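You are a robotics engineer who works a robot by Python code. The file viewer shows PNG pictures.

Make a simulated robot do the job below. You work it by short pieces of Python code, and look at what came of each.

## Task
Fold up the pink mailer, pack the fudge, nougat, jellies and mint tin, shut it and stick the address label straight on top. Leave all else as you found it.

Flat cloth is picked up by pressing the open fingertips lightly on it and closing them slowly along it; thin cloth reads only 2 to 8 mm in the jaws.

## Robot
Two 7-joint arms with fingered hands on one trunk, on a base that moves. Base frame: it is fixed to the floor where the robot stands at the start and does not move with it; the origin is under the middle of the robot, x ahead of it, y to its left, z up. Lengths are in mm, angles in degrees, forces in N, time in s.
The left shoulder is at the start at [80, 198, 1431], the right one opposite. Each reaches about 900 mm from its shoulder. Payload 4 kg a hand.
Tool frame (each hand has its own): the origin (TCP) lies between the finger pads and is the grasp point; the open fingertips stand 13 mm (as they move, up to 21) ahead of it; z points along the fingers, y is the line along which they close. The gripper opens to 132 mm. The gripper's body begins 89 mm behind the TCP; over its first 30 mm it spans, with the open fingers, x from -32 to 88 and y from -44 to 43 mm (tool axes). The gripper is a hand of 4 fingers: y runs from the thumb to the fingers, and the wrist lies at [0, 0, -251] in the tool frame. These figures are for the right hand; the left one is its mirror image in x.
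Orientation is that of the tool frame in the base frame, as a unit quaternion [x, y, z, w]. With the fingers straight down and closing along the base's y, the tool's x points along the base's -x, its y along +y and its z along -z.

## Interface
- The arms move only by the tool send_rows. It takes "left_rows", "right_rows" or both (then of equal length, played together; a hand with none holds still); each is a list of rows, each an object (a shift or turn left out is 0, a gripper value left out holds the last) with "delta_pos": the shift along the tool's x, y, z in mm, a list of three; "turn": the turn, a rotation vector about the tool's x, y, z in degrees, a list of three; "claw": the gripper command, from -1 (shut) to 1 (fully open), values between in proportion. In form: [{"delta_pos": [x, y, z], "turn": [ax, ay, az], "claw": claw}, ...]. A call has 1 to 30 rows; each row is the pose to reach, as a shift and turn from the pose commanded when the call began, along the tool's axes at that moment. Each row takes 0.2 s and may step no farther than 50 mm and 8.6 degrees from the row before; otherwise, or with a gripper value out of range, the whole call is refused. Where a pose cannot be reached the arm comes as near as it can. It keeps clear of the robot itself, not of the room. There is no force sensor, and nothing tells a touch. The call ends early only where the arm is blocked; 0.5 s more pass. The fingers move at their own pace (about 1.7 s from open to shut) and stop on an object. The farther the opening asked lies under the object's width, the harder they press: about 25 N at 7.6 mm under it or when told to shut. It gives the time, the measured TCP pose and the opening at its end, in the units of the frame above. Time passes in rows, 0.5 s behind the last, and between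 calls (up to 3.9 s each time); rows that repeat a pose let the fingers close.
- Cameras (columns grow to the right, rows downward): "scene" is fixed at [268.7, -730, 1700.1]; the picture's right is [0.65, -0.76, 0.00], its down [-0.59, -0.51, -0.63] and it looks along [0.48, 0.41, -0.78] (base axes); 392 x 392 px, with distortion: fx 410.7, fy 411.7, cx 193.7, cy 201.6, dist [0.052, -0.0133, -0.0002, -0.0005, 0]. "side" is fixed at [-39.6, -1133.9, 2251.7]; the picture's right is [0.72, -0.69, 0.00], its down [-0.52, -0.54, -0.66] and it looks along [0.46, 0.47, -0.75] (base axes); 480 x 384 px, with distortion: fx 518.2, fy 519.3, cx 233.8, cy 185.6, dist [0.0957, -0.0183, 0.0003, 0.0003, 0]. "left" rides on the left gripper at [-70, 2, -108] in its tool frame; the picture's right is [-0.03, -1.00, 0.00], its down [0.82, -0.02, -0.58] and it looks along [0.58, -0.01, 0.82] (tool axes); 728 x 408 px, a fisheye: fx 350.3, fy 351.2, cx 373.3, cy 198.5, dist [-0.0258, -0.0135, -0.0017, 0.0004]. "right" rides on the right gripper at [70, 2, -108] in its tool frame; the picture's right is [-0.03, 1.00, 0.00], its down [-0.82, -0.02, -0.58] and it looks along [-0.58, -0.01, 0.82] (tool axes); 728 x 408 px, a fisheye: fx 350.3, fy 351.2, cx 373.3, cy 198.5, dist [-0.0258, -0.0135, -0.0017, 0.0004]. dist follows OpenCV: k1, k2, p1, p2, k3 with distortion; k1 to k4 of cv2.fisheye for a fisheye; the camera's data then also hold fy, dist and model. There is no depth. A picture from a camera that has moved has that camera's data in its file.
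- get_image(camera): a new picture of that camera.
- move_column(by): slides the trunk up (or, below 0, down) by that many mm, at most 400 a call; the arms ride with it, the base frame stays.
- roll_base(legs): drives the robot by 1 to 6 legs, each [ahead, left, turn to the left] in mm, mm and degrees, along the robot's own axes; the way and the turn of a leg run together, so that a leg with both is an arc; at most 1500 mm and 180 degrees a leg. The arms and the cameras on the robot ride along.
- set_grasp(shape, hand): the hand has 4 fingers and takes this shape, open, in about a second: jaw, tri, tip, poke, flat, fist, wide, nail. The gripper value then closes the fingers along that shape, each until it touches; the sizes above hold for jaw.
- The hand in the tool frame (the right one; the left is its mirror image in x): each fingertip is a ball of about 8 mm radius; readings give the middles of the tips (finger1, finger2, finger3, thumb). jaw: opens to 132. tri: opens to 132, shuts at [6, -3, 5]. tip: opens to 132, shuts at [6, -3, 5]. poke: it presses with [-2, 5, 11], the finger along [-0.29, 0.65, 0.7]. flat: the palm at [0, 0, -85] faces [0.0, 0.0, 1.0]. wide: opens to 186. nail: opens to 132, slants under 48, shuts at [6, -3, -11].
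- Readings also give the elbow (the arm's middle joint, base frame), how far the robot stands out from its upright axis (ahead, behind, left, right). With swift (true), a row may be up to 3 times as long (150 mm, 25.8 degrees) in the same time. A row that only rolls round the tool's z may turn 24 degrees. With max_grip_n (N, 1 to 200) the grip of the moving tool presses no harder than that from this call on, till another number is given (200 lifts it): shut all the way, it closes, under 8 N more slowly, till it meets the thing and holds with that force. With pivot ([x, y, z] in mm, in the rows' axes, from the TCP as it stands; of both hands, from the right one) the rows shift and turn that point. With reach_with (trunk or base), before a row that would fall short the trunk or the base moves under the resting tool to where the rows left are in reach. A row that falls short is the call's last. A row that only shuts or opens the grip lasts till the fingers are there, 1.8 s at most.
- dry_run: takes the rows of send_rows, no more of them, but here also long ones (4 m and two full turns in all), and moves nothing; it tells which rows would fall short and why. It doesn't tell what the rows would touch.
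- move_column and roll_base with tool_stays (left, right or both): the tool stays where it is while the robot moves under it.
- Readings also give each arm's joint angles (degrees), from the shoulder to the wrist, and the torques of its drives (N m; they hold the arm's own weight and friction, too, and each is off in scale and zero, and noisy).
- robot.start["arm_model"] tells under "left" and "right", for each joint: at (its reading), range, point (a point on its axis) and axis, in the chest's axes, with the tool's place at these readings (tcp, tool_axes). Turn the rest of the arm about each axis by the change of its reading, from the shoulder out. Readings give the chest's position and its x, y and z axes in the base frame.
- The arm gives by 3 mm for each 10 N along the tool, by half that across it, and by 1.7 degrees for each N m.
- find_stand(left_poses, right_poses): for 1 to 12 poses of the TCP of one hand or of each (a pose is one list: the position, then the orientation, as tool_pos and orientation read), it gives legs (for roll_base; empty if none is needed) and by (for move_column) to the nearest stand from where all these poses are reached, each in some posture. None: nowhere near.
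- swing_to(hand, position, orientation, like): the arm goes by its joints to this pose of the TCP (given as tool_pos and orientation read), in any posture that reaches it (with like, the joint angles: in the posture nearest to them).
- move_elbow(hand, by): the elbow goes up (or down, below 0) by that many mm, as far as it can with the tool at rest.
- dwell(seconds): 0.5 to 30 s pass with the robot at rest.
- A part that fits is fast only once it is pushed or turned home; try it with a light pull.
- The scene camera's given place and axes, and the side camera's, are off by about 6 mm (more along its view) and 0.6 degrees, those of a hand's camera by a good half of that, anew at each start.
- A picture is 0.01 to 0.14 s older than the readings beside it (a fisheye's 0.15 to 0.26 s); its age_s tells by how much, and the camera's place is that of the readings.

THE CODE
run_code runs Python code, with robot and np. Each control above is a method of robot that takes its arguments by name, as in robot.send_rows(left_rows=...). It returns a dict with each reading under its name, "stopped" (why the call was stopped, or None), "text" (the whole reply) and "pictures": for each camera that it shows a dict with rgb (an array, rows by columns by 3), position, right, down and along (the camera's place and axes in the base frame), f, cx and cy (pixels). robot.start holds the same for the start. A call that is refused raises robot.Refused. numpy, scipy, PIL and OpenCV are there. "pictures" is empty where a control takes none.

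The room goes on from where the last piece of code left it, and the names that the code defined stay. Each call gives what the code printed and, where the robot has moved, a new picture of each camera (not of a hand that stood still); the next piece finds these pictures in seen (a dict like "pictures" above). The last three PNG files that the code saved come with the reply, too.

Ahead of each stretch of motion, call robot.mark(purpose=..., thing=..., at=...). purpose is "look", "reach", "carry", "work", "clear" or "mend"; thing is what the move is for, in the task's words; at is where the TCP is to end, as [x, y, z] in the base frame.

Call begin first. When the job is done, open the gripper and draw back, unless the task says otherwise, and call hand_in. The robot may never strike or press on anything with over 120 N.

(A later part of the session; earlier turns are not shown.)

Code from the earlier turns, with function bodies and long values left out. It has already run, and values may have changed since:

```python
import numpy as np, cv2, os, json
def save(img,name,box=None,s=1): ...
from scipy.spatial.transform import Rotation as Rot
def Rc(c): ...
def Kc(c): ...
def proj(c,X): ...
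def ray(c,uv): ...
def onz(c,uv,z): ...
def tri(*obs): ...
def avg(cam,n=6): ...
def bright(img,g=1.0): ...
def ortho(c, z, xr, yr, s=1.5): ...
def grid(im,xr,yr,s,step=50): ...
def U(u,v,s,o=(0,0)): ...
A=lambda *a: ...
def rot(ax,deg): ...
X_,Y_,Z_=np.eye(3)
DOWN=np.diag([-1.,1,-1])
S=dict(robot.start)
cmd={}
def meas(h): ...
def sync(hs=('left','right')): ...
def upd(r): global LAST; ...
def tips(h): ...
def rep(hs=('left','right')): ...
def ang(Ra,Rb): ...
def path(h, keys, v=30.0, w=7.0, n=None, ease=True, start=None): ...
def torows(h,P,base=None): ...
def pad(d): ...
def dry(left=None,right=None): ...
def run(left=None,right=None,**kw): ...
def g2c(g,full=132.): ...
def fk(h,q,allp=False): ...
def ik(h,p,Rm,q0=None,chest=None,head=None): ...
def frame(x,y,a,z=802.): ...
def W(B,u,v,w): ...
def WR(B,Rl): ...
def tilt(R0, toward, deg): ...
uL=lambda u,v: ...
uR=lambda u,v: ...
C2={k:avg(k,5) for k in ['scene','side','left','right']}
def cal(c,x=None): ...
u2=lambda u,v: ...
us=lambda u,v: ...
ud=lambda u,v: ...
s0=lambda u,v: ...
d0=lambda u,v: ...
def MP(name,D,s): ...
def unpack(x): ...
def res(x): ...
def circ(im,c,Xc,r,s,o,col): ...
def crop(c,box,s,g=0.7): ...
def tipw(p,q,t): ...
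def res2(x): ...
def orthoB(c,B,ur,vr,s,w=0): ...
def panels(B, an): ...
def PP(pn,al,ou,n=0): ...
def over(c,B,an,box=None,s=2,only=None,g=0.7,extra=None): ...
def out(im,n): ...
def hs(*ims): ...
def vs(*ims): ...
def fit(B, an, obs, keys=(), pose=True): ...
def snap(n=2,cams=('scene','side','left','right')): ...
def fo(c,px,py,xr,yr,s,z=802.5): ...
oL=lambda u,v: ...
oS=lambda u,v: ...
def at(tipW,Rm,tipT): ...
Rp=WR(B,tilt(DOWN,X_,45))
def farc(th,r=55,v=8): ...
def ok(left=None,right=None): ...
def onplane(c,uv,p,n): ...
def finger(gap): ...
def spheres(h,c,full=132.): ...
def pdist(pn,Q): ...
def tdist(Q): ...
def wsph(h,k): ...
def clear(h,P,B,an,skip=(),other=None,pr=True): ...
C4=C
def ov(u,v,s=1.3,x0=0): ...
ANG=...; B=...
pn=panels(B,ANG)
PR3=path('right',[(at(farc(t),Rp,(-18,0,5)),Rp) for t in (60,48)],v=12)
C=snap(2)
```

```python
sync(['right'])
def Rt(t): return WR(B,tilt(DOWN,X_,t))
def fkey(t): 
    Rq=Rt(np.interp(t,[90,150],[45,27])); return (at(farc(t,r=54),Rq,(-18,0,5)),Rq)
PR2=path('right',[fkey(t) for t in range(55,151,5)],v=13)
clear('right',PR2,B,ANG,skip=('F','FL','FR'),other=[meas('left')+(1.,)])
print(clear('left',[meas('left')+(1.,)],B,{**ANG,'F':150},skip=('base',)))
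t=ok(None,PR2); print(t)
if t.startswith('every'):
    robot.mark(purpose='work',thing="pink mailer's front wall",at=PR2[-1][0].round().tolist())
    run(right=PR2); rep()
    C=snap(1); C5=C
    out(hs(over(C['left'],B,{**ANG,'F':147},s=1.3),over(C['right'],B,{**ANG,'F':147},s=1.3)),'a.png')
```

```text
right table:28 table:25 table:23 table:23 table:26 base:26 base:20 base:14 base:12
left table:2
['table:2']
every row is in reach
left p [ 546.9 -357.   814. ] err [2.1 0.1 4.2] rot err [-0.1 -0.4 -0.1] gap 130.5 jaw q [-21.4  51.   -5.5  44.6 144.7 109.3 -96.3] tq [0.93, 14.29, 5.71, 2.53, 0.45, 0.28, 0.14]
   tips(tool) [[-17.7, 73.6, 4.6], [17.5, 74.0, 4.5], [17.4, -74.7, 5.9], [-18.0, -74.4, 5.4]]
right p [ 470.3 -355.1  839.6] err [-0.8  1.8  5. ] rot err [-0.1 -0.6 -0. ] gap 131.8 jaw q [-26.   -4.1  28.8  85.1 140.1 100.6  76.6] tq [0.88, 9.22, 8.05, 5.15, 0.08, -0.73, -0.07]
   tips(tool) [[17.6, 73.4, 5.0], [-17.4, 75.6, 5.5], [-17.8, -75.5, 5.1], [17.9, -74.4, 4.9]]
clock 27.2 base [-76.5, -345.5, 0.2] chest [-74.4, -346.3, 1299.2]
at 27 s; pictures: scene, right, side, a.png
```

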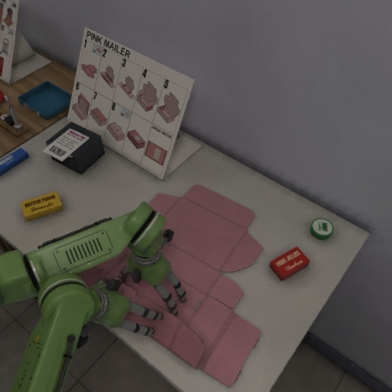

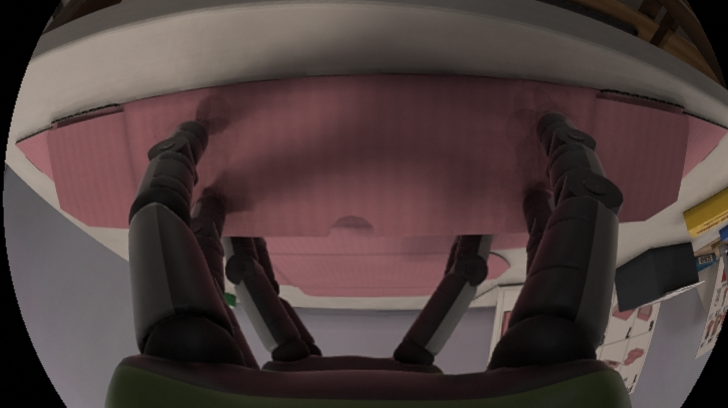

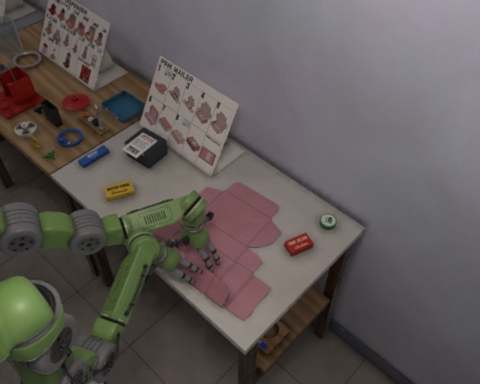

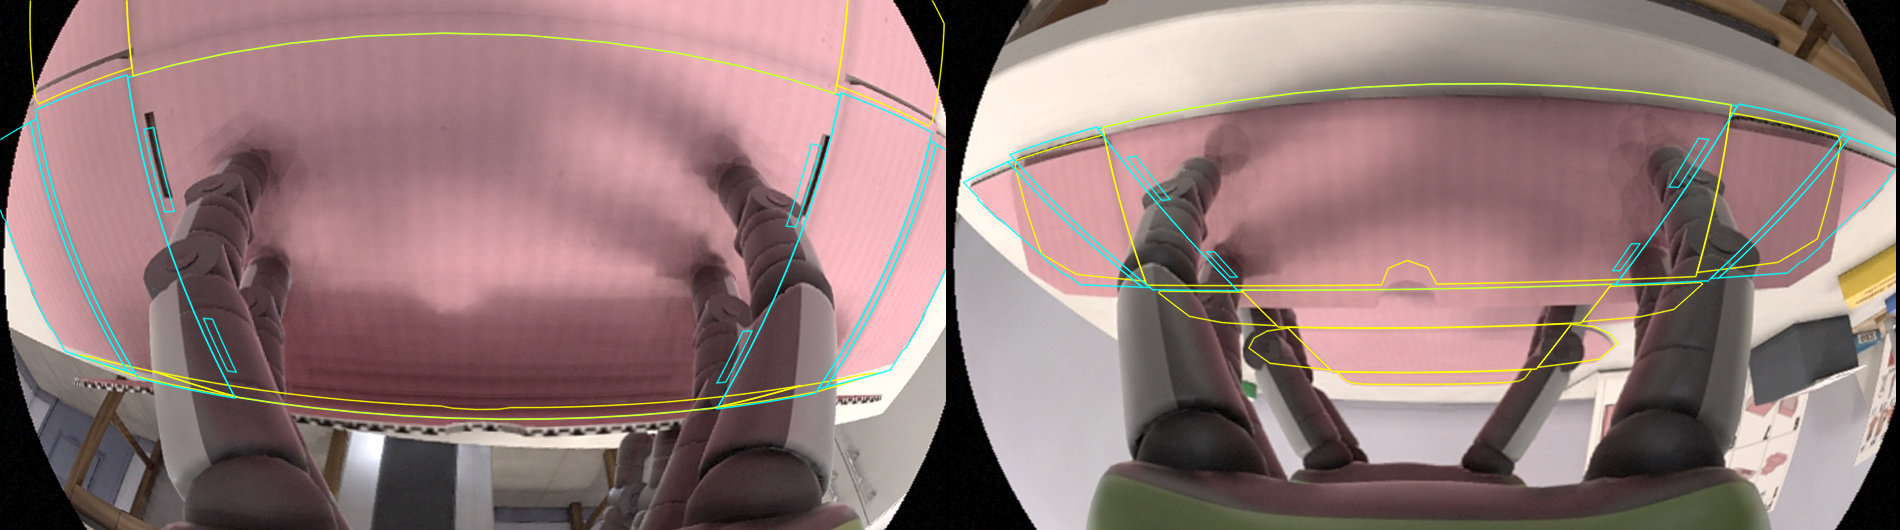

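```python
B,ANG=fit(B,{**ANG,'F':135},[(C['left'],ov(150,112),'base',111.5,57),(C['left'],ov(167,197),'base',111.5,25),(C['left'],ov(826,135),'base',-111.5,57),(C['left'],ov(131,52),'base',116,77.5),(C['left'],ov(848,78),'base',-116,77.5),
 (C['right'],ov(1377,305,x0=950),'F',-10,70.5),(C['right'],ov(1438,305,x0=950),'F',10,70.5),(C['right'],ov(1026,268,x0=950),'FR',53,72),(C['right'],ov(1830,258,x0=950),'FL',53,72),(C['left'],ov(76,381),'FL',53,72),(C['left'],ov(880,398),'FR',53,72)],keys=['F'])
PR3=path('right',[fkey(t) for t in range(135,54,-10)],v=13)
robot.mark(purpose='clear',thing="pink mailer's front wall",at=PR3[-1][0].round().tolist())
run(right=PR3); rep()
C=snap(2)
out(vs(*[over(C['right'],B,{**ANG,'F':t},(30,100,728,320),2.4,only=('F','FL','FR')) for t in(80,68)]),'a.png')
```

```text
fit [ 530.1 -358.1    7.2] {'F': 130.7} res [1.6 0.1 3.8 3.5 5.4 8.7 8.6 0.4 1.9 4.5 0.4]
left p [ 547.1 -357.1  814. ] err [ 2.3 -0.   4.2] rot err [ 0.1 -0.1 -0.2] gap 131.4 jaw q [-21.4  51.   -5.4  44.7 144.6 109.5 -96.3] tq [0.8, 13.57, 6.16, 2.64, 0.33, 0.01, 0.08]
   tips(tool) [[-17.7, 73.6, 4.6], [17.5, 74.0, 4.5], [17.3, -74.0, 5.4], [-18.0, -74.4, 5.4]]
right p [ 398.7 -364.9  832.1] err [1.3 1.8 1.6] rot err [-0.1 -0.1 -0.1] gap 131.7 jaw q [-35.7 -24.4  22.2 105.1 136.4  74.7 101. ] tq [0.78, 4.31, 7.65, 7.6, -0.14, -0.51, -0.13]
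   tips(tool) [[17.6, 73.4, 5.0], [-18.3, 73.6, 5.5], [-18.2, -73.3, 5.5], [17.9, -74.4, 4.9]]
clock 29.4 base [-76.5, -345.5, 0.2] chest [-74.9, -346.2, 1299.5]
at 29 s; pictures: scene, right, side, a.png
```

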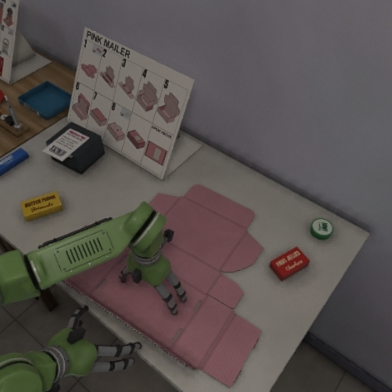

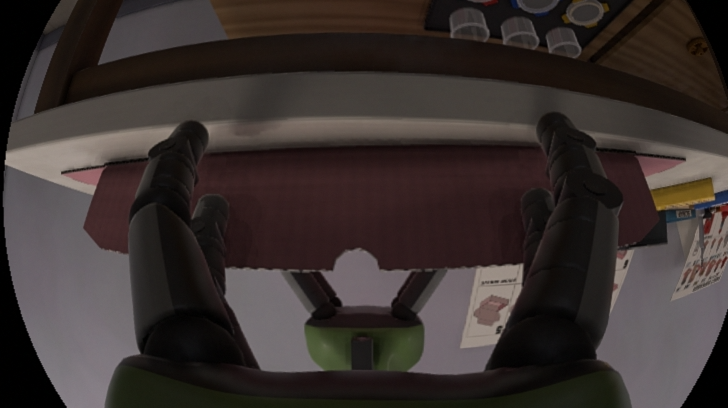

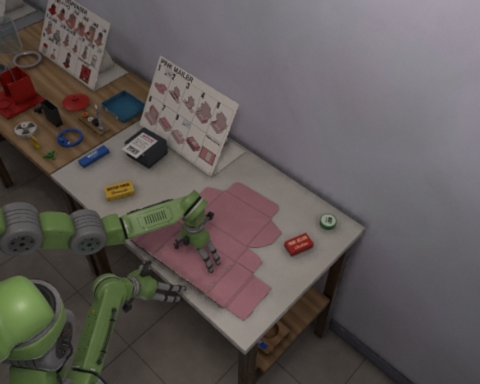

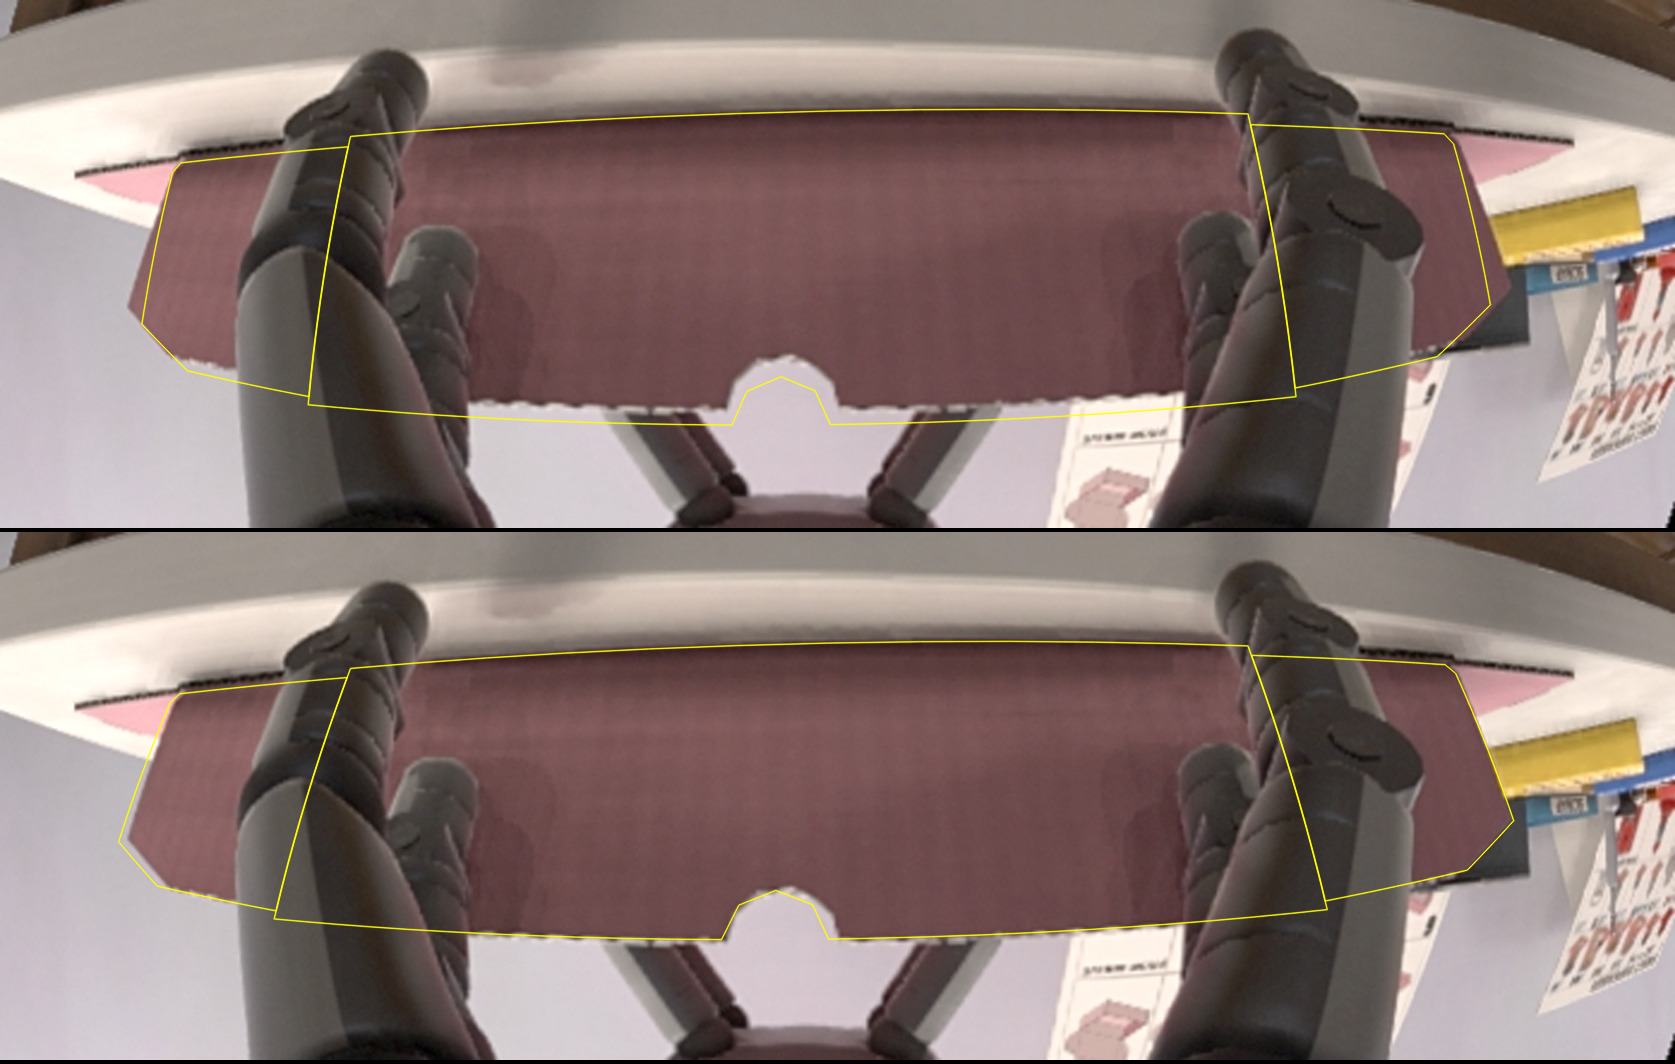

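```python
out(vs(crop(C5['left'],(30,260,380,360),5),crop(C5['left'],(360,260,710,360),5)),'a.png')
out(vs(crop(C5['right'],(0,70,200,240),5),),'b.png')
out(vs(crop(C5['right'],(540,70,728,240),5),),'c.png')
```

```text
at 29 s; pictures: a.png, b.png, c.png
```

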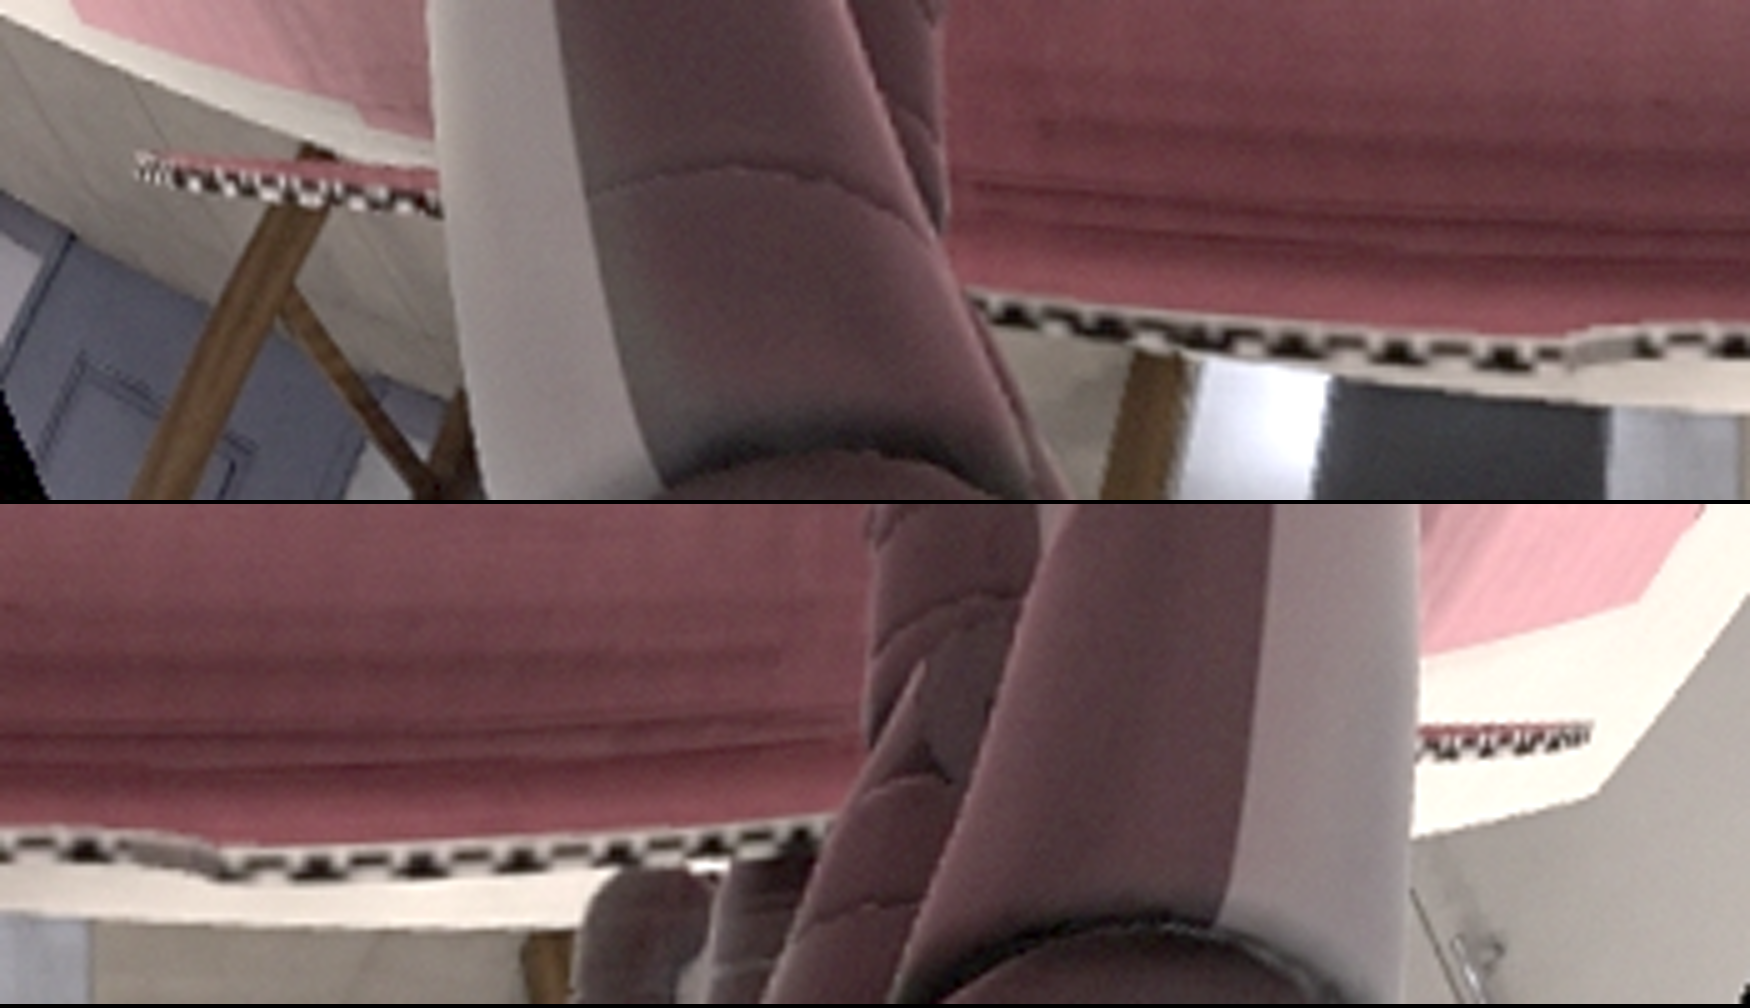

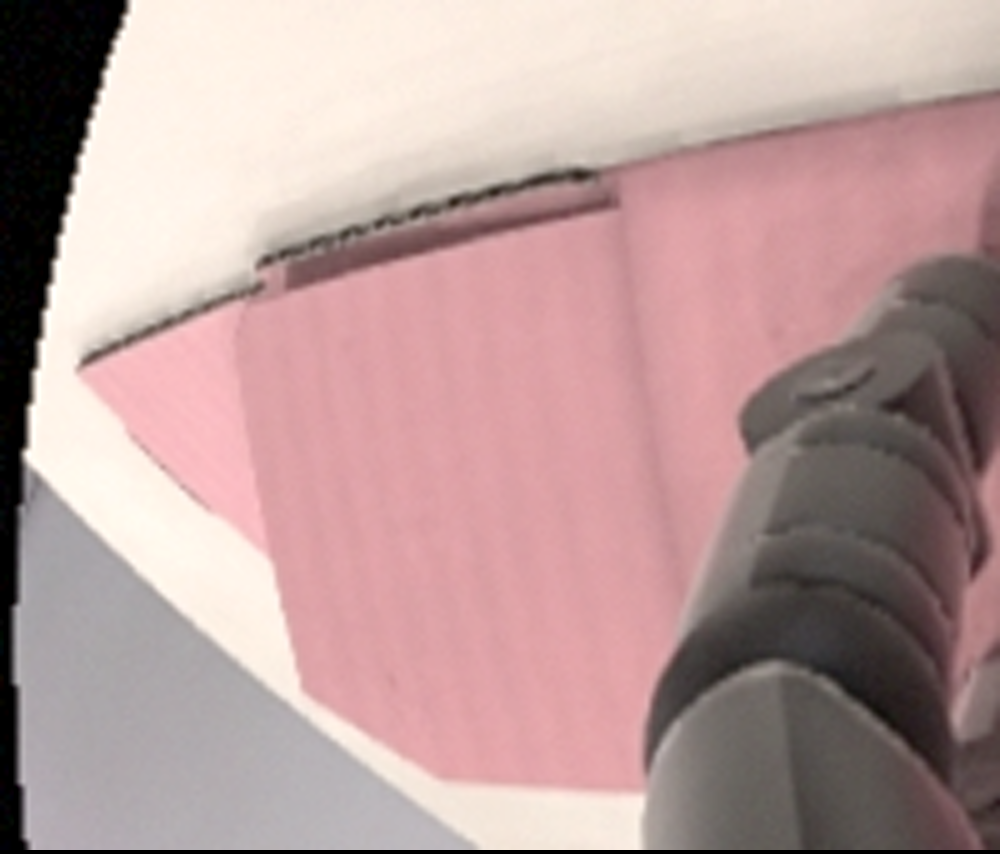

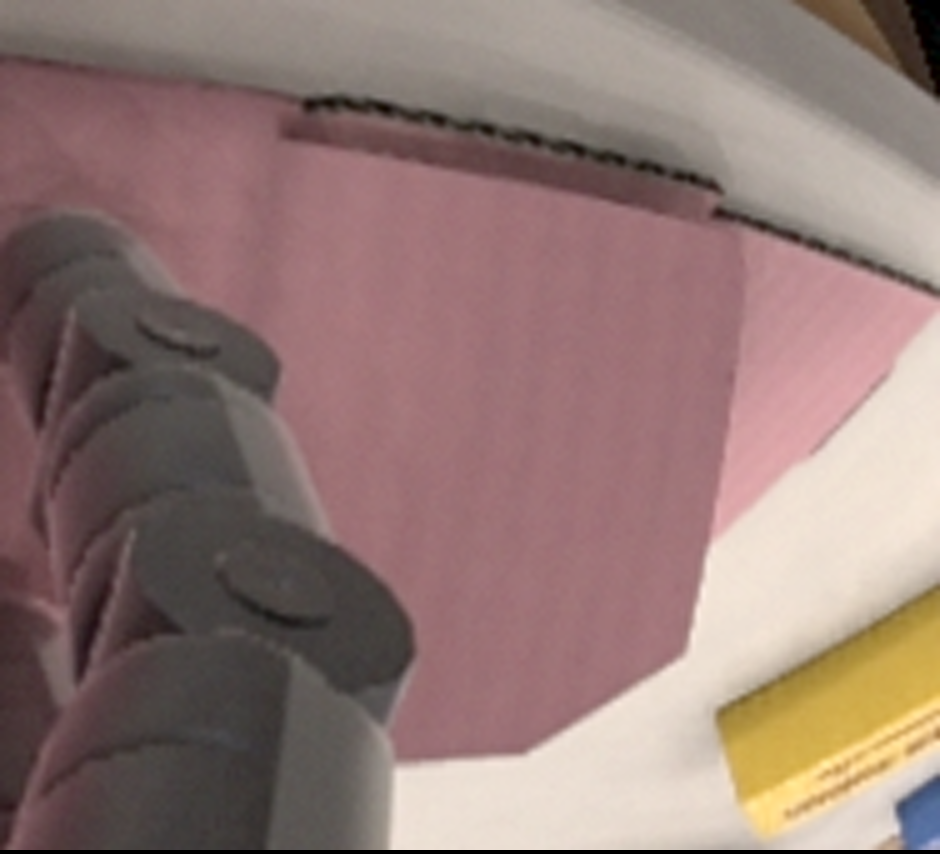

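```python
ANG['F']=70
def toolR(z,x):
    z=np.array(z,float); z/=np.linalg.norm(z); x=np.array(x,float); x=x-z*(x@z); x/=np.linalg.norm(x); return np.c_[x,np.cross(z,x),z]
# sweets, from the stored scene/side pictures
s2,d2=cal(C2['scene']),cal(C2['side'])
JEL=[tri((s2,us(*a)),(d2,ud(*b)))[0] for a,b in[((771,562),(688,497)),((918,478),(817,438)),((988,548),(860,492)),((838,645),(730,556))]]
print('jellies top',np.array(JEL), 'bottom',onz(s2,us(835,665),799),onz(s2,us(768,580),799))
def scoopR(t,yaw,sg=1): return WR(B,rot(Z_,-yaw)@toolR(A(0,np.sin(np.radians(t)),-np.cos(np.radians(t))),-sg*X_))
def lidkey(th,ph,al=58,d=14,sg=1,Bx=None):
    pn=panels(Bx or B,{**ANG,'Bk':th,'DR':ph})['DR']
    return PP(pn,al,d,-1.3),toolR(-pn[2],-sg*pn[1])
def chain(h,keys,chest,head,q0=None):
    q=np.array(S[h+'_joint angles']) if q0 is None else q0; o=[]
    for p,Rm in keys:
        q,e,pts=ik(h,p,Rm,q,chest,head); o.append((q,e,pts))
    return o
Rs=scoopR(50,22); ks=(at(W(B,193,-172,8),Rs,(18,-74,5)),Rs)
keysR=[(W(B,-60,-250,90),WR(B,tilt(DOWN,X_,20))),(W(B,100,-200,110),scoopR(30,22)),ks]+[lidkey(t,np.interp(t,[45,130],[40,0])) for t in range(0,141,20)]
Rhold=WR(B,tilt(DOWN,X_,22)); kh=(at(W(B,-35,10,8),Rhold,(18,0,5)),Rhold)
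for bx,by,hd,cz in[(110,-480,20,1299),(110,-480,20,1230),(100,-430,12,1230)]:
    print('stand',bx,by,hd,cz); ch=A(bx+2,by,cz)
    for q,e,pts in chain('right',keysR,ch,hd): print('  R',q.round(),round(e,1),'elb',pts[3].round(),'wr',pts[5].round())
    for q,e,pts in chain('left',[kh],ch,hd): print('  L',q.round(),round(e,1),'elb',pts[3].round(),'wr',pts[5].round())
```

```text
jellies top [[ 789.1 -529.6  810.6]
 [ 864.8 -558.2  820.9]
 [ 846.2 -603.1  832. ]
 [ 767.1 -577.6  824.1]] bottom [ 770.4 -577.8  799. ] [ 787.1 -531.2  799. ]
stand 110 -480 20 1299
  R [ 15. -55.  47. 123. 142. 117.  49.] 0.0 elb [ 126. -649. 1032.] wr [ 416. -624. 1128.]
  R [ 24. -13.  46.  85. 157. 141.  59.] 0.0 elb [ 338. -644. 1015.] wr [ 622. -666. 1129.]
  R [ 17.  32. -12.  97. 163. 135.  69.] 104.4 elb [ 435. -630. 1013.] wr [ 721. -616. 1123.]
  R [ 19.  38. -12.  75. 163. 143.  35.] 100.8 elb [ 460. -635. 1030.] wr [ 766. -631. 1053.]
  R [ 19.  30. -12.  97. 163. 143.  32.] 113.0 elb [ 425. -634. 1007.] wr [ 716. -627. 1104.]
  R [ 16.  22. -12. 118. 163. 138.  32.] 136.9 elb [ 381. -629.  985.] wr [ 642. -609. 1146.]
  R [ 30.  21. -12. 120. 163. 163. -11.] 181.7 elb [ 372. -659.  982.] wr [ 628. -704. 1146.]
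  R [ 30.  17. -12. 123. 163. 163. -32.] 216.5 elb [ 348. -654.  974.] wr [ 608. -698. 1131.]
  R [  52.  -30.   94.    3.  163.  163. -119.] 187.7 elb [ 322. -681. 1112.] wr [ 549. -821.  959.]
  R [  49.  -33.   94.    3.  163.  163. -142.] 144.3 elb [ 315. -673. 1108.] wr [ 541. -797.  941.]
  R [  48.  -33.   89.    3.  163.  163. -166.] 106.8 elb [ 313. -671. 1096.] wr [ 529. -786.  910.]
  L [ -38.   -6.    6.  114.  133.  115. -105.] 0.0 elb [ 136. -273.  964.] wr [ 415. -362. 1054.]
stand 110 -480 20 1230
  R [ 15. -65.  67. 121. 134. 129.  41.] 0.0 elb [ 142. -647.  992.] wr [ 416. -624. 1128.]
  R [ 24. -17.  65.  77. 148. 154.  52.] 0.0 elb [ 352. -645.  984.] wr [ 622. -666. 1129.]
  R [ 19.  36. -12. 101. 163. 143.  68.] 77.7 elb [ 450. -634.  954.] wr [ 721. -627. 1099.]
  R [ 20.  40. -12.  80. 163. 150.  35.] 70.2 elb [ 469. -637.  969.] wr [ 771. -636. 1026.]
  R [ 19.  33. -12. 102. 163. 149.  32.] 85.6 elb [ 437. -636.  946.] wr [ 714. -633. 1079.]
  R [ 17.  26. -12. 122. 163. 145.  32.] 110.4 elb [ 401. -631.  925.] wr [ 637. -621. 1121.]
  R [ 26.  24. -12. 130. 163. 163.   3.] 158.8 elb [ 392. -653.  921.] wr [ 607. -676. 1139.]
  R [ 24.  20. -12. 137. 163. 163. -13.] 203.1 elb [ 371. -646.  912.] wr [ 572. -661. 1144.]
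  R [ 22.  15. -12. 138. 163. 163. -38.] 234.6 elb [ 343. -641.  903.] wr [ 560. -649. 1120.]
  R [  44.  -26.   94.    3.  163.  163. -136.] 168.8 elb [ 339. -676. 1049.] wr [ 592. -786.  915.]
  R [  45.  -32.   94.    3.  163.  163. -161.] 131.4 elb [ 322. -670. 1041.] wr [ 559. -781.  880.]
  L [ -38.   -8.   19.  114.  121.  133. -118.] 0.0 elb [ 159. -280.  906.] wr [ 415. -362. 1054.]
stand 100 -430 12 1230
  R [ 17. -62.  73. 111. 138. 130.  33.] 0.0 elb [ 141. -599.  993.] wr [ 416. -624. 1128.]
  R [ 20. -10.  64.  67. 149. 152.  49.] 0.0 elb [ 348. -625.  998.] wr [ 622. -666. 1130.]
  R [ 15.  40. -12.  93. 163. 143.  63.] 82.6 elb [ 440. -616.  972.] wr [ 718. -628. 1101.]
  R [ 15.  45. -12.  71. 163. 148.  31.] 73.0 elb [ 458. -619.  989.] wr [ 762. -635. 1028.]
  R [ 15.  38. -12.  93. 163. 150.  26.] 87.1 elb [ 427. -619.  962.] wr [ 711. -636. 1078.]
  R [ 15.  31. -12. 114. 163. 150.  22.] 113.2 elb [ 394. -617.  939.] wr [ 642. -632. 1120.]
  R [ 22.  28. -12. 121. 163. 163.  -3.] 158.3 elb [ 378. -633.  931.] wr [ 606. -672. 1132.]
  R [ 20.  24. -12. 128. 163. 163. -20.] 204.2 elb [ 356. -626.  920.] wr [ 578. -658. 1131.]
  R [  37.  -16.   94.    3.  163.  163. -105.] 197.7 elb [ 332. -659. 1069.] wr [ 599. -783.  984.]
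  R [  36.  -22.   94.    3.  163.  163. -132.] 161.7 elb [ 318. -650. 1057.] wr [ 578. -767.  944.]
  R [  37.  -27.   94.    3.  163.  163. -157.] 125.4 elb [ 302. -645. 1048.] wr [ 549. -763.  909.]
  L [ -39.   -9.   20.  114.  117.  136. -112.] 0.0 elb [ 176. -239.  907.] wr [ 415. -362. 1054.]
at 29 s; pictures: none, as the robot has not moved
```

```python
def ikall(h,p,Rm,chest=None,head=None,q0=None):
    q0=np.array(S[h+'_joint angles'] if q0 is None else q0,float); sols=[]
    for q5,q6 in[(130,90),(60,90),(-130,-90),(-60,-90),(0,90),(0,-90),(-90,90),(90,-90)]:
        for q7 in(-110,0,110):
            q,e,pts=ik(h,p,Rm,np.r_[q0[0],10,20,80,q5,q6,q7],chest,head)
            if e<1.5 and not any(np.abs(q-s[0])[4:].max()<25 for s in sols): sols.append((q,e,pts))
    return sols
for sg in(1,-1):
  Rs=scoopR(50,22,sg); ks=(at(W(B,193,-172,8),Rs,(18*sg,-74*sg,5)),Rs)
  keysR=[ks]+[lidkey(t,np.interp(t,[45,130],[40,0]),sg=sg) for t in range(0,141,20)]
  for bx,by,hd,cz in[(110,-480,20,1260)]:
    print('sg',sg,'stand',bx,by,hd,cz); ch=A(bx+2,by,cz)
    for q0,_,_ in ikall('right',*ks,ch,hd):
        for q,e,pts in chain('right',keysR,ch,hd,q0): print('  R',q.round(),round(e,1),'elb',pts[3].round(),'wr',pts[5].round())
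        print()
```

```text
sg 1 stand 110 -480 20 1260
  R [  22.    0.   59.   36.   80. -101.  -46.] 0.0 elb [ 415. -643. 1037.] wr [ 722. -653. 1031.]
  R [  20.   21.   37.   23.   85. -111.  -65.] 0.0 elb [ 476. -640. 1048.] wr [ 773. -642.  971.]
  R [  21.   -1.   50.   47.   86. -106.  -73.] 0.0 elb [ 401. -642. 1010.] wr [ 708. -650. 1005.]
  R [ 23. -17.  52.  67.  86. -97. -88.] 0.0 elb [ 330. -642.  984.] wr [ 635. -659. 1015.]
  R [  28.  -24.   48.   76.  100.  -95. -112.] 0.0 elb [ 285. -642.  968.] wr [ 589. -684.  986.]
  R [  32.  -24.   42.   76.  119. -105. -133.] 0.0 elb [ 270. -642.  959.] wr [ 570. -707.  948.]
  R [  35.  -22.   38.   73.  134. -121. -148.] 0.0 elb [ 272. -643.  954.] wr [ 567. -722.  918.]
  R [  36.  -19.   36.   71.  146. -140. -157.] 0.0 elb [ 279. -645.  951.] wr [ 571. -728.  904.]
  R [  37.  -18.   29.   76.  151. -152. -171.] 0.0 elb [ 266. -642.  942.] wr [ 555. -731.  886.]

  R [  22.    1.   57.   39. -163.  102.   72.] 0.0 elb [ 415. -643. 1032.] wr [ 722. -653. 1031.]
  R [  20.   23.   48.    4. -163.  104.   41.] 0.0 elb [ 488. -640. 1086.] wr [ 773. -642.  971.]
  R [  21.   -5.   70.   23. -158.   99.   37.] 0.0 elb [ 405. -642. 1054.] wr [ 708. -650. 1005.]
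  R [  23.  -27.   78.   42. -148.   91.   28.] 0.0 elb [ 329. -642. 1033.] wr [ 635. -659. 1015.]
  R [  28.  -36.   75.   52. -134.   91.    4.] 0.0 elb [ 286. -643. 1016.] wr [ 588. -684.  986.]
  R [  32.  -35.   67.   55. -126.  104.  -26.] 0.0 elb [ 274. -643. 1000.] wr [ 570. -707.  948.]
  R [  35.  -31.   59.   56. -130.  122.  -57.] 0.0 elb [ 277. -645.  985.] wr [ 567. -721.  918.]
  R [  36.  -26.   51.   59. -144.  140.  -90.] 0.0 elb [ 283. -646.  973.] wr [ 571. -728.  904.]
  R [  37.  -25.   45.   62. -156.  151. -121.] 0.0 elb [ 271. -644.  963.] wr [ 555. -731.  886.]

sg -1 stand 110 -480 20 1260
  R [  22.    1.   54.   42.   81. -103.  136.] 0.0 elb [ 415. -643. 1027.] wr [ 722. -653. 1031.]
  R [  20.   22.   34.   28.   86. -112.  117.] 0.0 elb [ 474. -640. 1040.] wr [ 773. -642.  971.]
  R [  21.    1.   45.   51.   87. -108.  109.] 0.0 elb [ 401. -642. 1002.] wr [ 708. -650. 1006.]
  R [ 23. -15.  47.  71.  87. -98.  94.] 0.0 elb [ 331. -642.  976.] wr [ 635. -659. 1015.]
  R [ 28. -22.  43.  80. 100. -95.  70.] 0.0 elb [ 285. -643.  961.] wr [ 589. -684.  986.]
  R [  32.  -22.   38.   80.  119. -105.   48.] 0.0 elb [ 270. -642.  953.] wr [ 570. -707.  948.]
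  R [  35.  -20.   34.   77.  134. -121.   34.] 0.0 elb [ 272. -643.  948.] wr [ 567. -721.  918.]
  R [  36.  -17.   31.   75.  146. -140.   24.] 0.0 elb [ 278. -645.  946.] wr [ 571. -728.  904.]
  R [  37.  -18.   29.   75.  151. -152.    9.] 0.0 elb [ 266. -642.  942.] wr [ 555. -731.  886.]

  R [  22.    1.   57.   39. -163.  102. -108.] 0.0 elb [ 415. -643. 1032.] wr [ 722. -653. 1031.]
  R [  20.   23.   48.    4. -163.  104. -139.] 0.0 elb [ 488. -640. 1086.] wr [ 773. -642.  971.]
  R [  21.   -5.   70.   23. -158.   99. -143.] 0.0 elb [ 405. -642. 1054.] wr [ 708. -650. 1005.]
  R [  23.  -27.   78.   42. -148.   91. -152.] 0.0 elb [ 329. -642. 1033.] wr [ 635. -659. 1015.]
  R [  28.  -28.   57.   69. -136.   94. -171.] 0.0 elb [ 284. -642.  982.] wr [ 588. -684.  986.]
  R [  27.    1.  -12.  122. -132.   96. -171.] 60.9 elb [ 257. -639.  921.] wr [ 552. -674.  996.]
  R [  21.   -3.  -12.  134. -133.   93. -171.] 152.4 elb [ 233. -638.  921.] wr [ 519. -643. 1035.]
  R [   1.  -15.  -12.  146. -145.   73. -171.] 240.1 elb [ 171. -666.  932.] wr [ 440. -575. 1048.]
  R [-106.  -65.  -25.  118. -108.  -85. -136.] 158.5 elb [ 441. -897. 1154.] wr [ 375. -805.  868.]
at 29 s; pictures: none, as the robot has not moved
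```

```python
STAND=(110,-480,20); CZ=1260
Rs=scoopR(55,20,-1); NT=(18,74,5)
kpre=(at(W(B,205,-185,70),Rs,NT),Rs)
def ride(k,old,new,dz=0):
    # pose k, fixed to the robot standing at new, as seen when it stands at old
    Rr=rot(Z_,old[2]-new[2]); return (A(old[0],old[1],0)+Rr@(k[0]-A(new[0],new[1],0))+A(0,0,dz),Rr@k[1])
now=tuple(S['robot x, y, heading'])
ksw=ride(kpre,now,STAND,1299-CZ+10)
sols=[s for s in ikall('right',*ksw) if s[0][5]<0]; print(ksw[0],[s[0].round() for s in sols])
Rhold=WR(B,tilt(DOWN,X_,22)); kh=(at(W(B,-35,10,8),Rhold,(18,0,5)),Rhold)
sync(['right'])
PL=path('left',[(cmd['left'][0]+A(0,0,20),None),(kh[0]+A(0,0,55),Rhold)],v=20)
PR=path('right',[(A(365,-420,850),None),(A(375,-600,935),WR(B,tilt(DOWN,X_,50)))],v=35)
print(ok(PL,PR)); clear('right',PR,B,ANG,other=PL); clear('left',PL,B,ANG)
q=np.array(S['right_joint angles'])
for k in PR: q,e,_=ik('right',k[0],k[1],q)
print(q)
def jpath(h,qa,qb,c=1.,n=14):
    ch=np.array(S['chest position']); Ra=np.array(S['chest axes']).T
    return [(ch+Ra@fk(h,qa+(qb-qa)*t)[0],Ra@fk(h,qa+(qb-qa)*t)[1],c) for t in np.linspace(0,1,n)]
JP=jpath('right',q,sols[0][0]); print(np.array([k[0] for k in JP]).round().tolist()); clear('right',JP,B,ANG,other=PL[-1:])
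RP=[ride(ksw,tuple(np.array(now)+(np.array(STAND)-now)*t),now)+(1.,) for t in np.linspace(0,1,10)]
clear('right',RP,B,ANG,other=PL[-1:])
```

```text
[ 525.2 -556.5  984.3] [array([  25.,   -6.,   66.,   45.,   91., -113.,  144.])]
right hand would fall short: row 7, 8, 9, 10 (row 7: joint 5 at its end (1 is at the shoulder); short by 26.0 mm and 1.0 degrees; another posture of the arm reaches the last pose; with reach_with the robot looks for a place from which the rows are in reach)
right F:17 F:33 F:45 F:48 F:53 F:60 F:70 F:81 F:93 FR:97
left base:6 base:23 base:38 base:50 F:50
[ 16.  -14.4  -5.3 146.  163.   98.3  42.2]
[[380.0, -590.0, 944.0], [422.0, -661.0, 967.0], [453.0, -718.0, 1006.0], [478.0, -756.0, 1057.0], [499.0, -772.0, 1112.0], [518.0, -764.0, 1163.0], [538.0, -737.0, 1201.0], [558.0, -695.0, 1222.0], [575.0, -647.0, 1221.0], [588.0, -601.0, 1199.0], [591.0, -563.0, 1157.0], [583.0, -541.0, 1102.0], [561.0, -538.0, 1041.0], [525.0, -556.0, 984.0]]
right F:93 FR:87 FR:141 hand:179 hand:179 hand:182 hand:186 hand:191 hand:191 hand:173 hand:160 hand:149 hand:123 FR:70
right FR:70 FR:84 FR:104 IR:111 IR:111 TR:111 BR:111 BR:111 BR:112 DR:112
at 29 s; pictures: scene, side
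```

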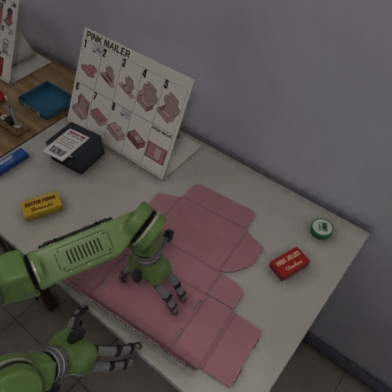

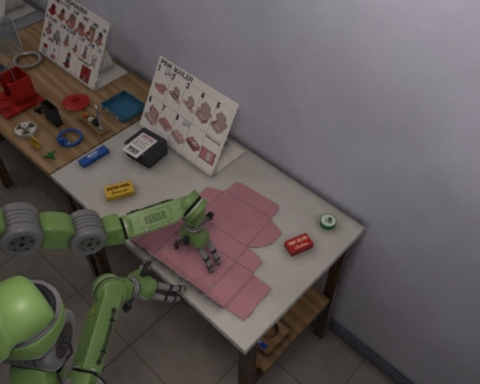

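```python
qT=sols[0][0]
def dev(JP):
    P=np.array([k[0] for k in JP]); e=P[-1]-P[0]; t=np.clip((P-P[0])@e/(e@e),0,1); return round(np.linalg.norm(P-P[0]-t[:,None]*e,axis=1).max()),round(np.linalg.norm(np.diff(P,axis=0),axis=1).sum())
for p,tl,yw in[(A(385,-450,900),60,-15),(A(430,-520,960),75,-20),(A(450,-560,960),70,-25),(A(470,-540,1000),85,-10)]:
    Rm=rot(Z_,yw)@tilt(DOWN,X_,tl)
    PR=path('right',[(A(372,-400,862),rot(Z_,yw/4)@tilt(DOWN,X_,50)),(p,Rm)],v=35)
    q=np.array(S['right_joint angles'])
    for k in PR: q,e,_=ik('right',k[0],k[1],q)
    JP=jpath('right',q,qT); print(p,q.round(),dev(JP),ok(PL,PR)[:100]); clear('right',PR,B,ANG,other=PL); clear('right',JP,B,ANG,other=PL[-1:])
```

```text
[ 385. -450.  900.] [-41. -31.  22. 114. 106.  83. 125.] (215, 530) every row is in reach
right F:17 F:22 F:25 F:30 F:25
right F:25 hand:-14 hand:-27 hand:-31 hand:-30 hand:-28 hand:-19 hand:-6 hand:11 hand:23 hand:42 hand:51 hand:81 FR:70
[ 430. -520.  960.] [-28. -30.  19. 115. 102.  66. 132.] (185, 438) every row is in reach
right F:15 F:20 F:23 F:33 hand:31 hand:21 hand:26 hand:30
right hand:30 hand:25 hand:18 hand:13 hand:13 hand:12 hand:16 hand:25 hand:35 hand:43 hand:56 hand:58 hand:90 FR:70
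[ 450. -560.  960.] [-19. -27.  23. 114. 111.  69. 122.] (189, 477) every row is in reach
right F:14 F:18 F:19 F:24 F:32 F:28 hand:25 hand:37 hand:53 hand:60
right hand:60 hand:67 hand:57 hand:51 hand:51 hand:55 hand:59 hand:62 hand:68 hand:78 hand:83 hand:76 hand:96 FR:70
[ 470. -540. 1000.] [-11. -29.  17. 116. 122.  34. 129.] (164, 364) every row is in reach
right F:15 F:22 F:27 F:40 hand:34 hand:27 hand:23 hand:33 hand:47 hand:52
right hand:52 hand:51 hand:46 hand:44 hand:44 hand:47 hand:51 hand:53 hand:50 hand:60 hand:58 hand:68 FR:89 FR:70
at 29 s; pictures: scene, side
```

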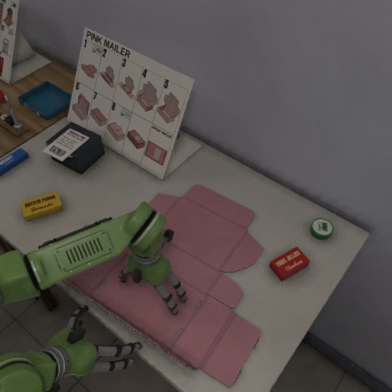

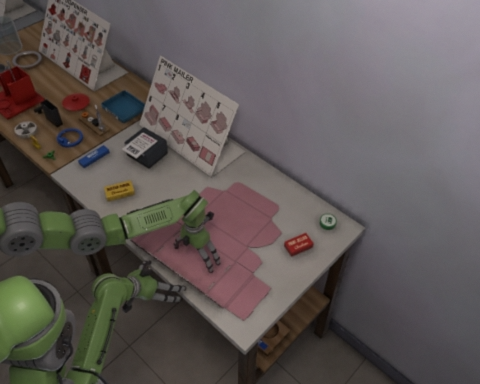

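```python
CZ=1299
kpre=(at(W(B,200,-190,85),Rs,NT),Rs)
ksw=ride(kpre,now,STAND,0)
qT=[s for s in ikall('right',*ksw) if s[0][5]<0][0][0]; print(ksw[0],qT)
ch=A(STAND[0]+2,STAND[1],CZ)
ks=(at(W(B,203,-172,8),Rs,NT),Rs)
for q,e,pts in chain('right',[kpre,ks]+[lidkey(t,np.interp(t,[45,130],[40,0]),sg=-1) for t in range(0,141,35)],ch,STAND[2],qT): print('  R',q.round(),round(e,1))
PR=path('right',[(A(368,-410,860),rot(Z_,-5)@tilt(DOWN,X_,50)),(A(400,-530,935),rot(Z_,-14)@tilt(DOWN,X_,68)),(A(470,-580,990),rot(Z_,-18)@tilt(DOWN,X_,82))],v=35)
PL=path('left',[(cmd['left'][0]+A(0,0,20),None),(kh[0]+A(0,0,25),Rhold)],n=len(PR))
q=np.array(S['right_joint angles'])
for k in PR: q,e,_=ik('right',k[0],k[1],q)
JP=jpath('right',q,qT); t=ok(PL,PR); print(q.round(),dev(JP),t); clear('right',PR,B,ANG,other=PL); clear('right',JP,B,ANG,other=PL[-1:])
if t.startswith('every'):
    robot.mark(purpose='reach',thing="pink mailer's lid and back wall",at=kpre[0].round().tolist())
    if run(PL,PR):
        upd(robot.swing_to(hand='right',position=ksw[0].tolist(),orientation=Rot.from_matrix(ksw[1]).as_quat().tolist(),like=qT.tolist()))
    sync(); rep()
```

```text
[ 519.2 -560.2  950.3] [  25.6   -5.6   60.4   47.5   90.5 -111.1  140.3]
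  R [  26.   -6.   60.   47.   90. -111.  140.] 0.0
  R [  23.   -3.   50.   44.   85. -100.  128.] 0.0
  R [  20.   28.   24.   26.   83. -106.  109.] 0.0
  R [ 23.  -7.  37.  69.  86. -98.  93.] 0.0
  R [ 30. -18.  31.  80. 110. -98.  52.] 0.0
  R [  35.  -14.   24.   74.  137. -126.   25.] 0.0
  R [  37.  -13.   20.   72.  148. -151.    2.] 0.0
[ -9. -28.  18. 115. 118.  42. 129.] (170, 385) every row is in reach
right F:15 F:22 F:26 F:32 F:39 F:38 F:45 F:58 hand:79 hand:87 hand:89
right hand:89 hand:81 hand:74 hand:70 hand:70 hand:72 hand:73 hand:75 hand:79 hand:82 hand:75 hand:79 FR:65 FR:42
left p [ 507.8 -351.2  847.8] err [0. 0. 0.] rot err [0. 0. 0.] gap 131.1 jaw q [-27.9  25.   -4.   90.3 130.3 113.3 -95.3] tq [0.99, 12.59, 6.49, 4.14, 0.01, -0.35, 0.08]
   tips(tool) [[-17.7, 73.6, 4.6], [17.5, 74.0, 4.5], [17.3, -74.0, 5.4], [-18.4, -73.2, 6.0]]
right p [ 518.4 -561.2  950.6] err [0. 0. 0.] rot err [0. 0. 0.] gap 131.7 jaw q [  25.7   -6.3   59.6   49.5   90.6 -111.3  140.8] tq [0.32, 10.69, 12.02, 7.67, 0.95, 0.79, -0.09]
   tips(tool) [[17.6, 73.4, 5.0], [-18.3, 73.6, 5.5], [-18.3, -74.2, 6.2], [17.9, -74.4, 4.9]]
clock 36.7 base [-76.5, -345.5, 0.2] chest [-72.9, -347.9, 1301.2]
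at 37 s; pictures: scene, right, left, side
```

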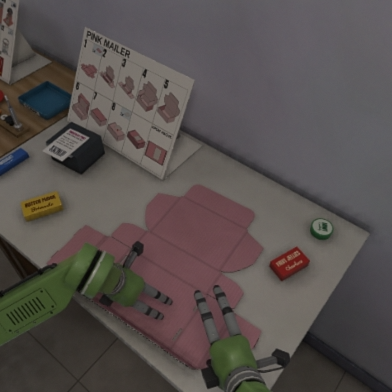

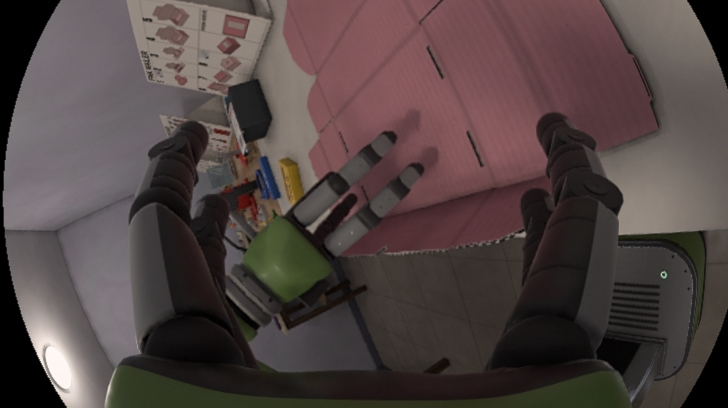

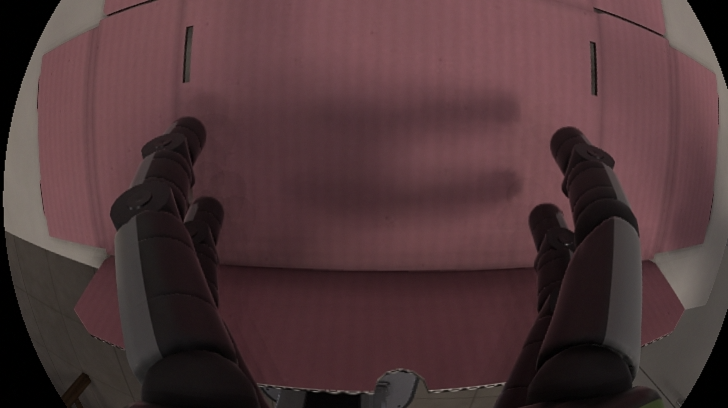

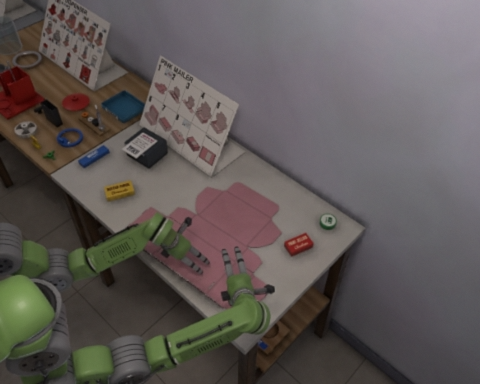

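```python
def leg(new):
    x,y,h=S['robot x, y, heading']; dt=new[2]-h; d=rot(Z_,-(h+dt/2))@A(new[0]-x,new[1]-y,0); k=np.sinc(np.radians(dt/2)/np.pi)
    return [round(float(d[0]/k),1),round(float(d[1]/k),1),round(float(dt),1)]
robot.mark(purpose='reach',thing="pink mailer's lid and back wall",at=kpre[0].round().tolist())
r=upd(robot.roll_base(legs=[leg(STAND)],tool_stays='left')); print([l for l in r['text'].split('\n') if 'reach' in l or 'stop' in l or 'short' in l])
upd(robot.set_grasp(shape='nail',hand='right'))
sync(); rep()
C=snap(2)
out(hs(over(C['left'],B,ANG,s=1.3),over(C['right'],B,ANG,s=1.3)),'a.png')
```

```text
[]
left p [ 507.6 -349.7  848.6] err [0. 0. 0.] rot err [0. 0. 0.] gap 131.1 jaw q [ -38.2   -2.8    2.3  119.4  128.   122.4 -110.1] tq [1.08, 6.33, 4.66, 3.94, 0.08, -0.36, 0.12]
   tips(tool) [[-17.7, 73.6, 4.6], [17.5, 74.0, 4.5], [17.3, -74.0, 5.4], [-18.4, -73.2, 6.0]]
right p [ 741.6 -478.2  950.4] err [0. 0. 0.] rot err [0. 0. 0.] gap 131.7 nail q [  25.6   -6.2   59.5   49.4   90.5 -111.2  140.8] tq [0.74, 11.16, 11.67, 7.18, 1.02, 0.68, -0.09]
   tips(tool) [[17.6, 73.4, 5.0], [-18.3, 73.6, 5.5], [-18.3, -74.2, 6.2], [17.9, -74.4, 4.9]]
clock 42.8 base [107.6, -480.7, 20.3] chest [111.8, -479.4, 1299.5]
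at 43 s; pictures: scene, right, side, a.png
```

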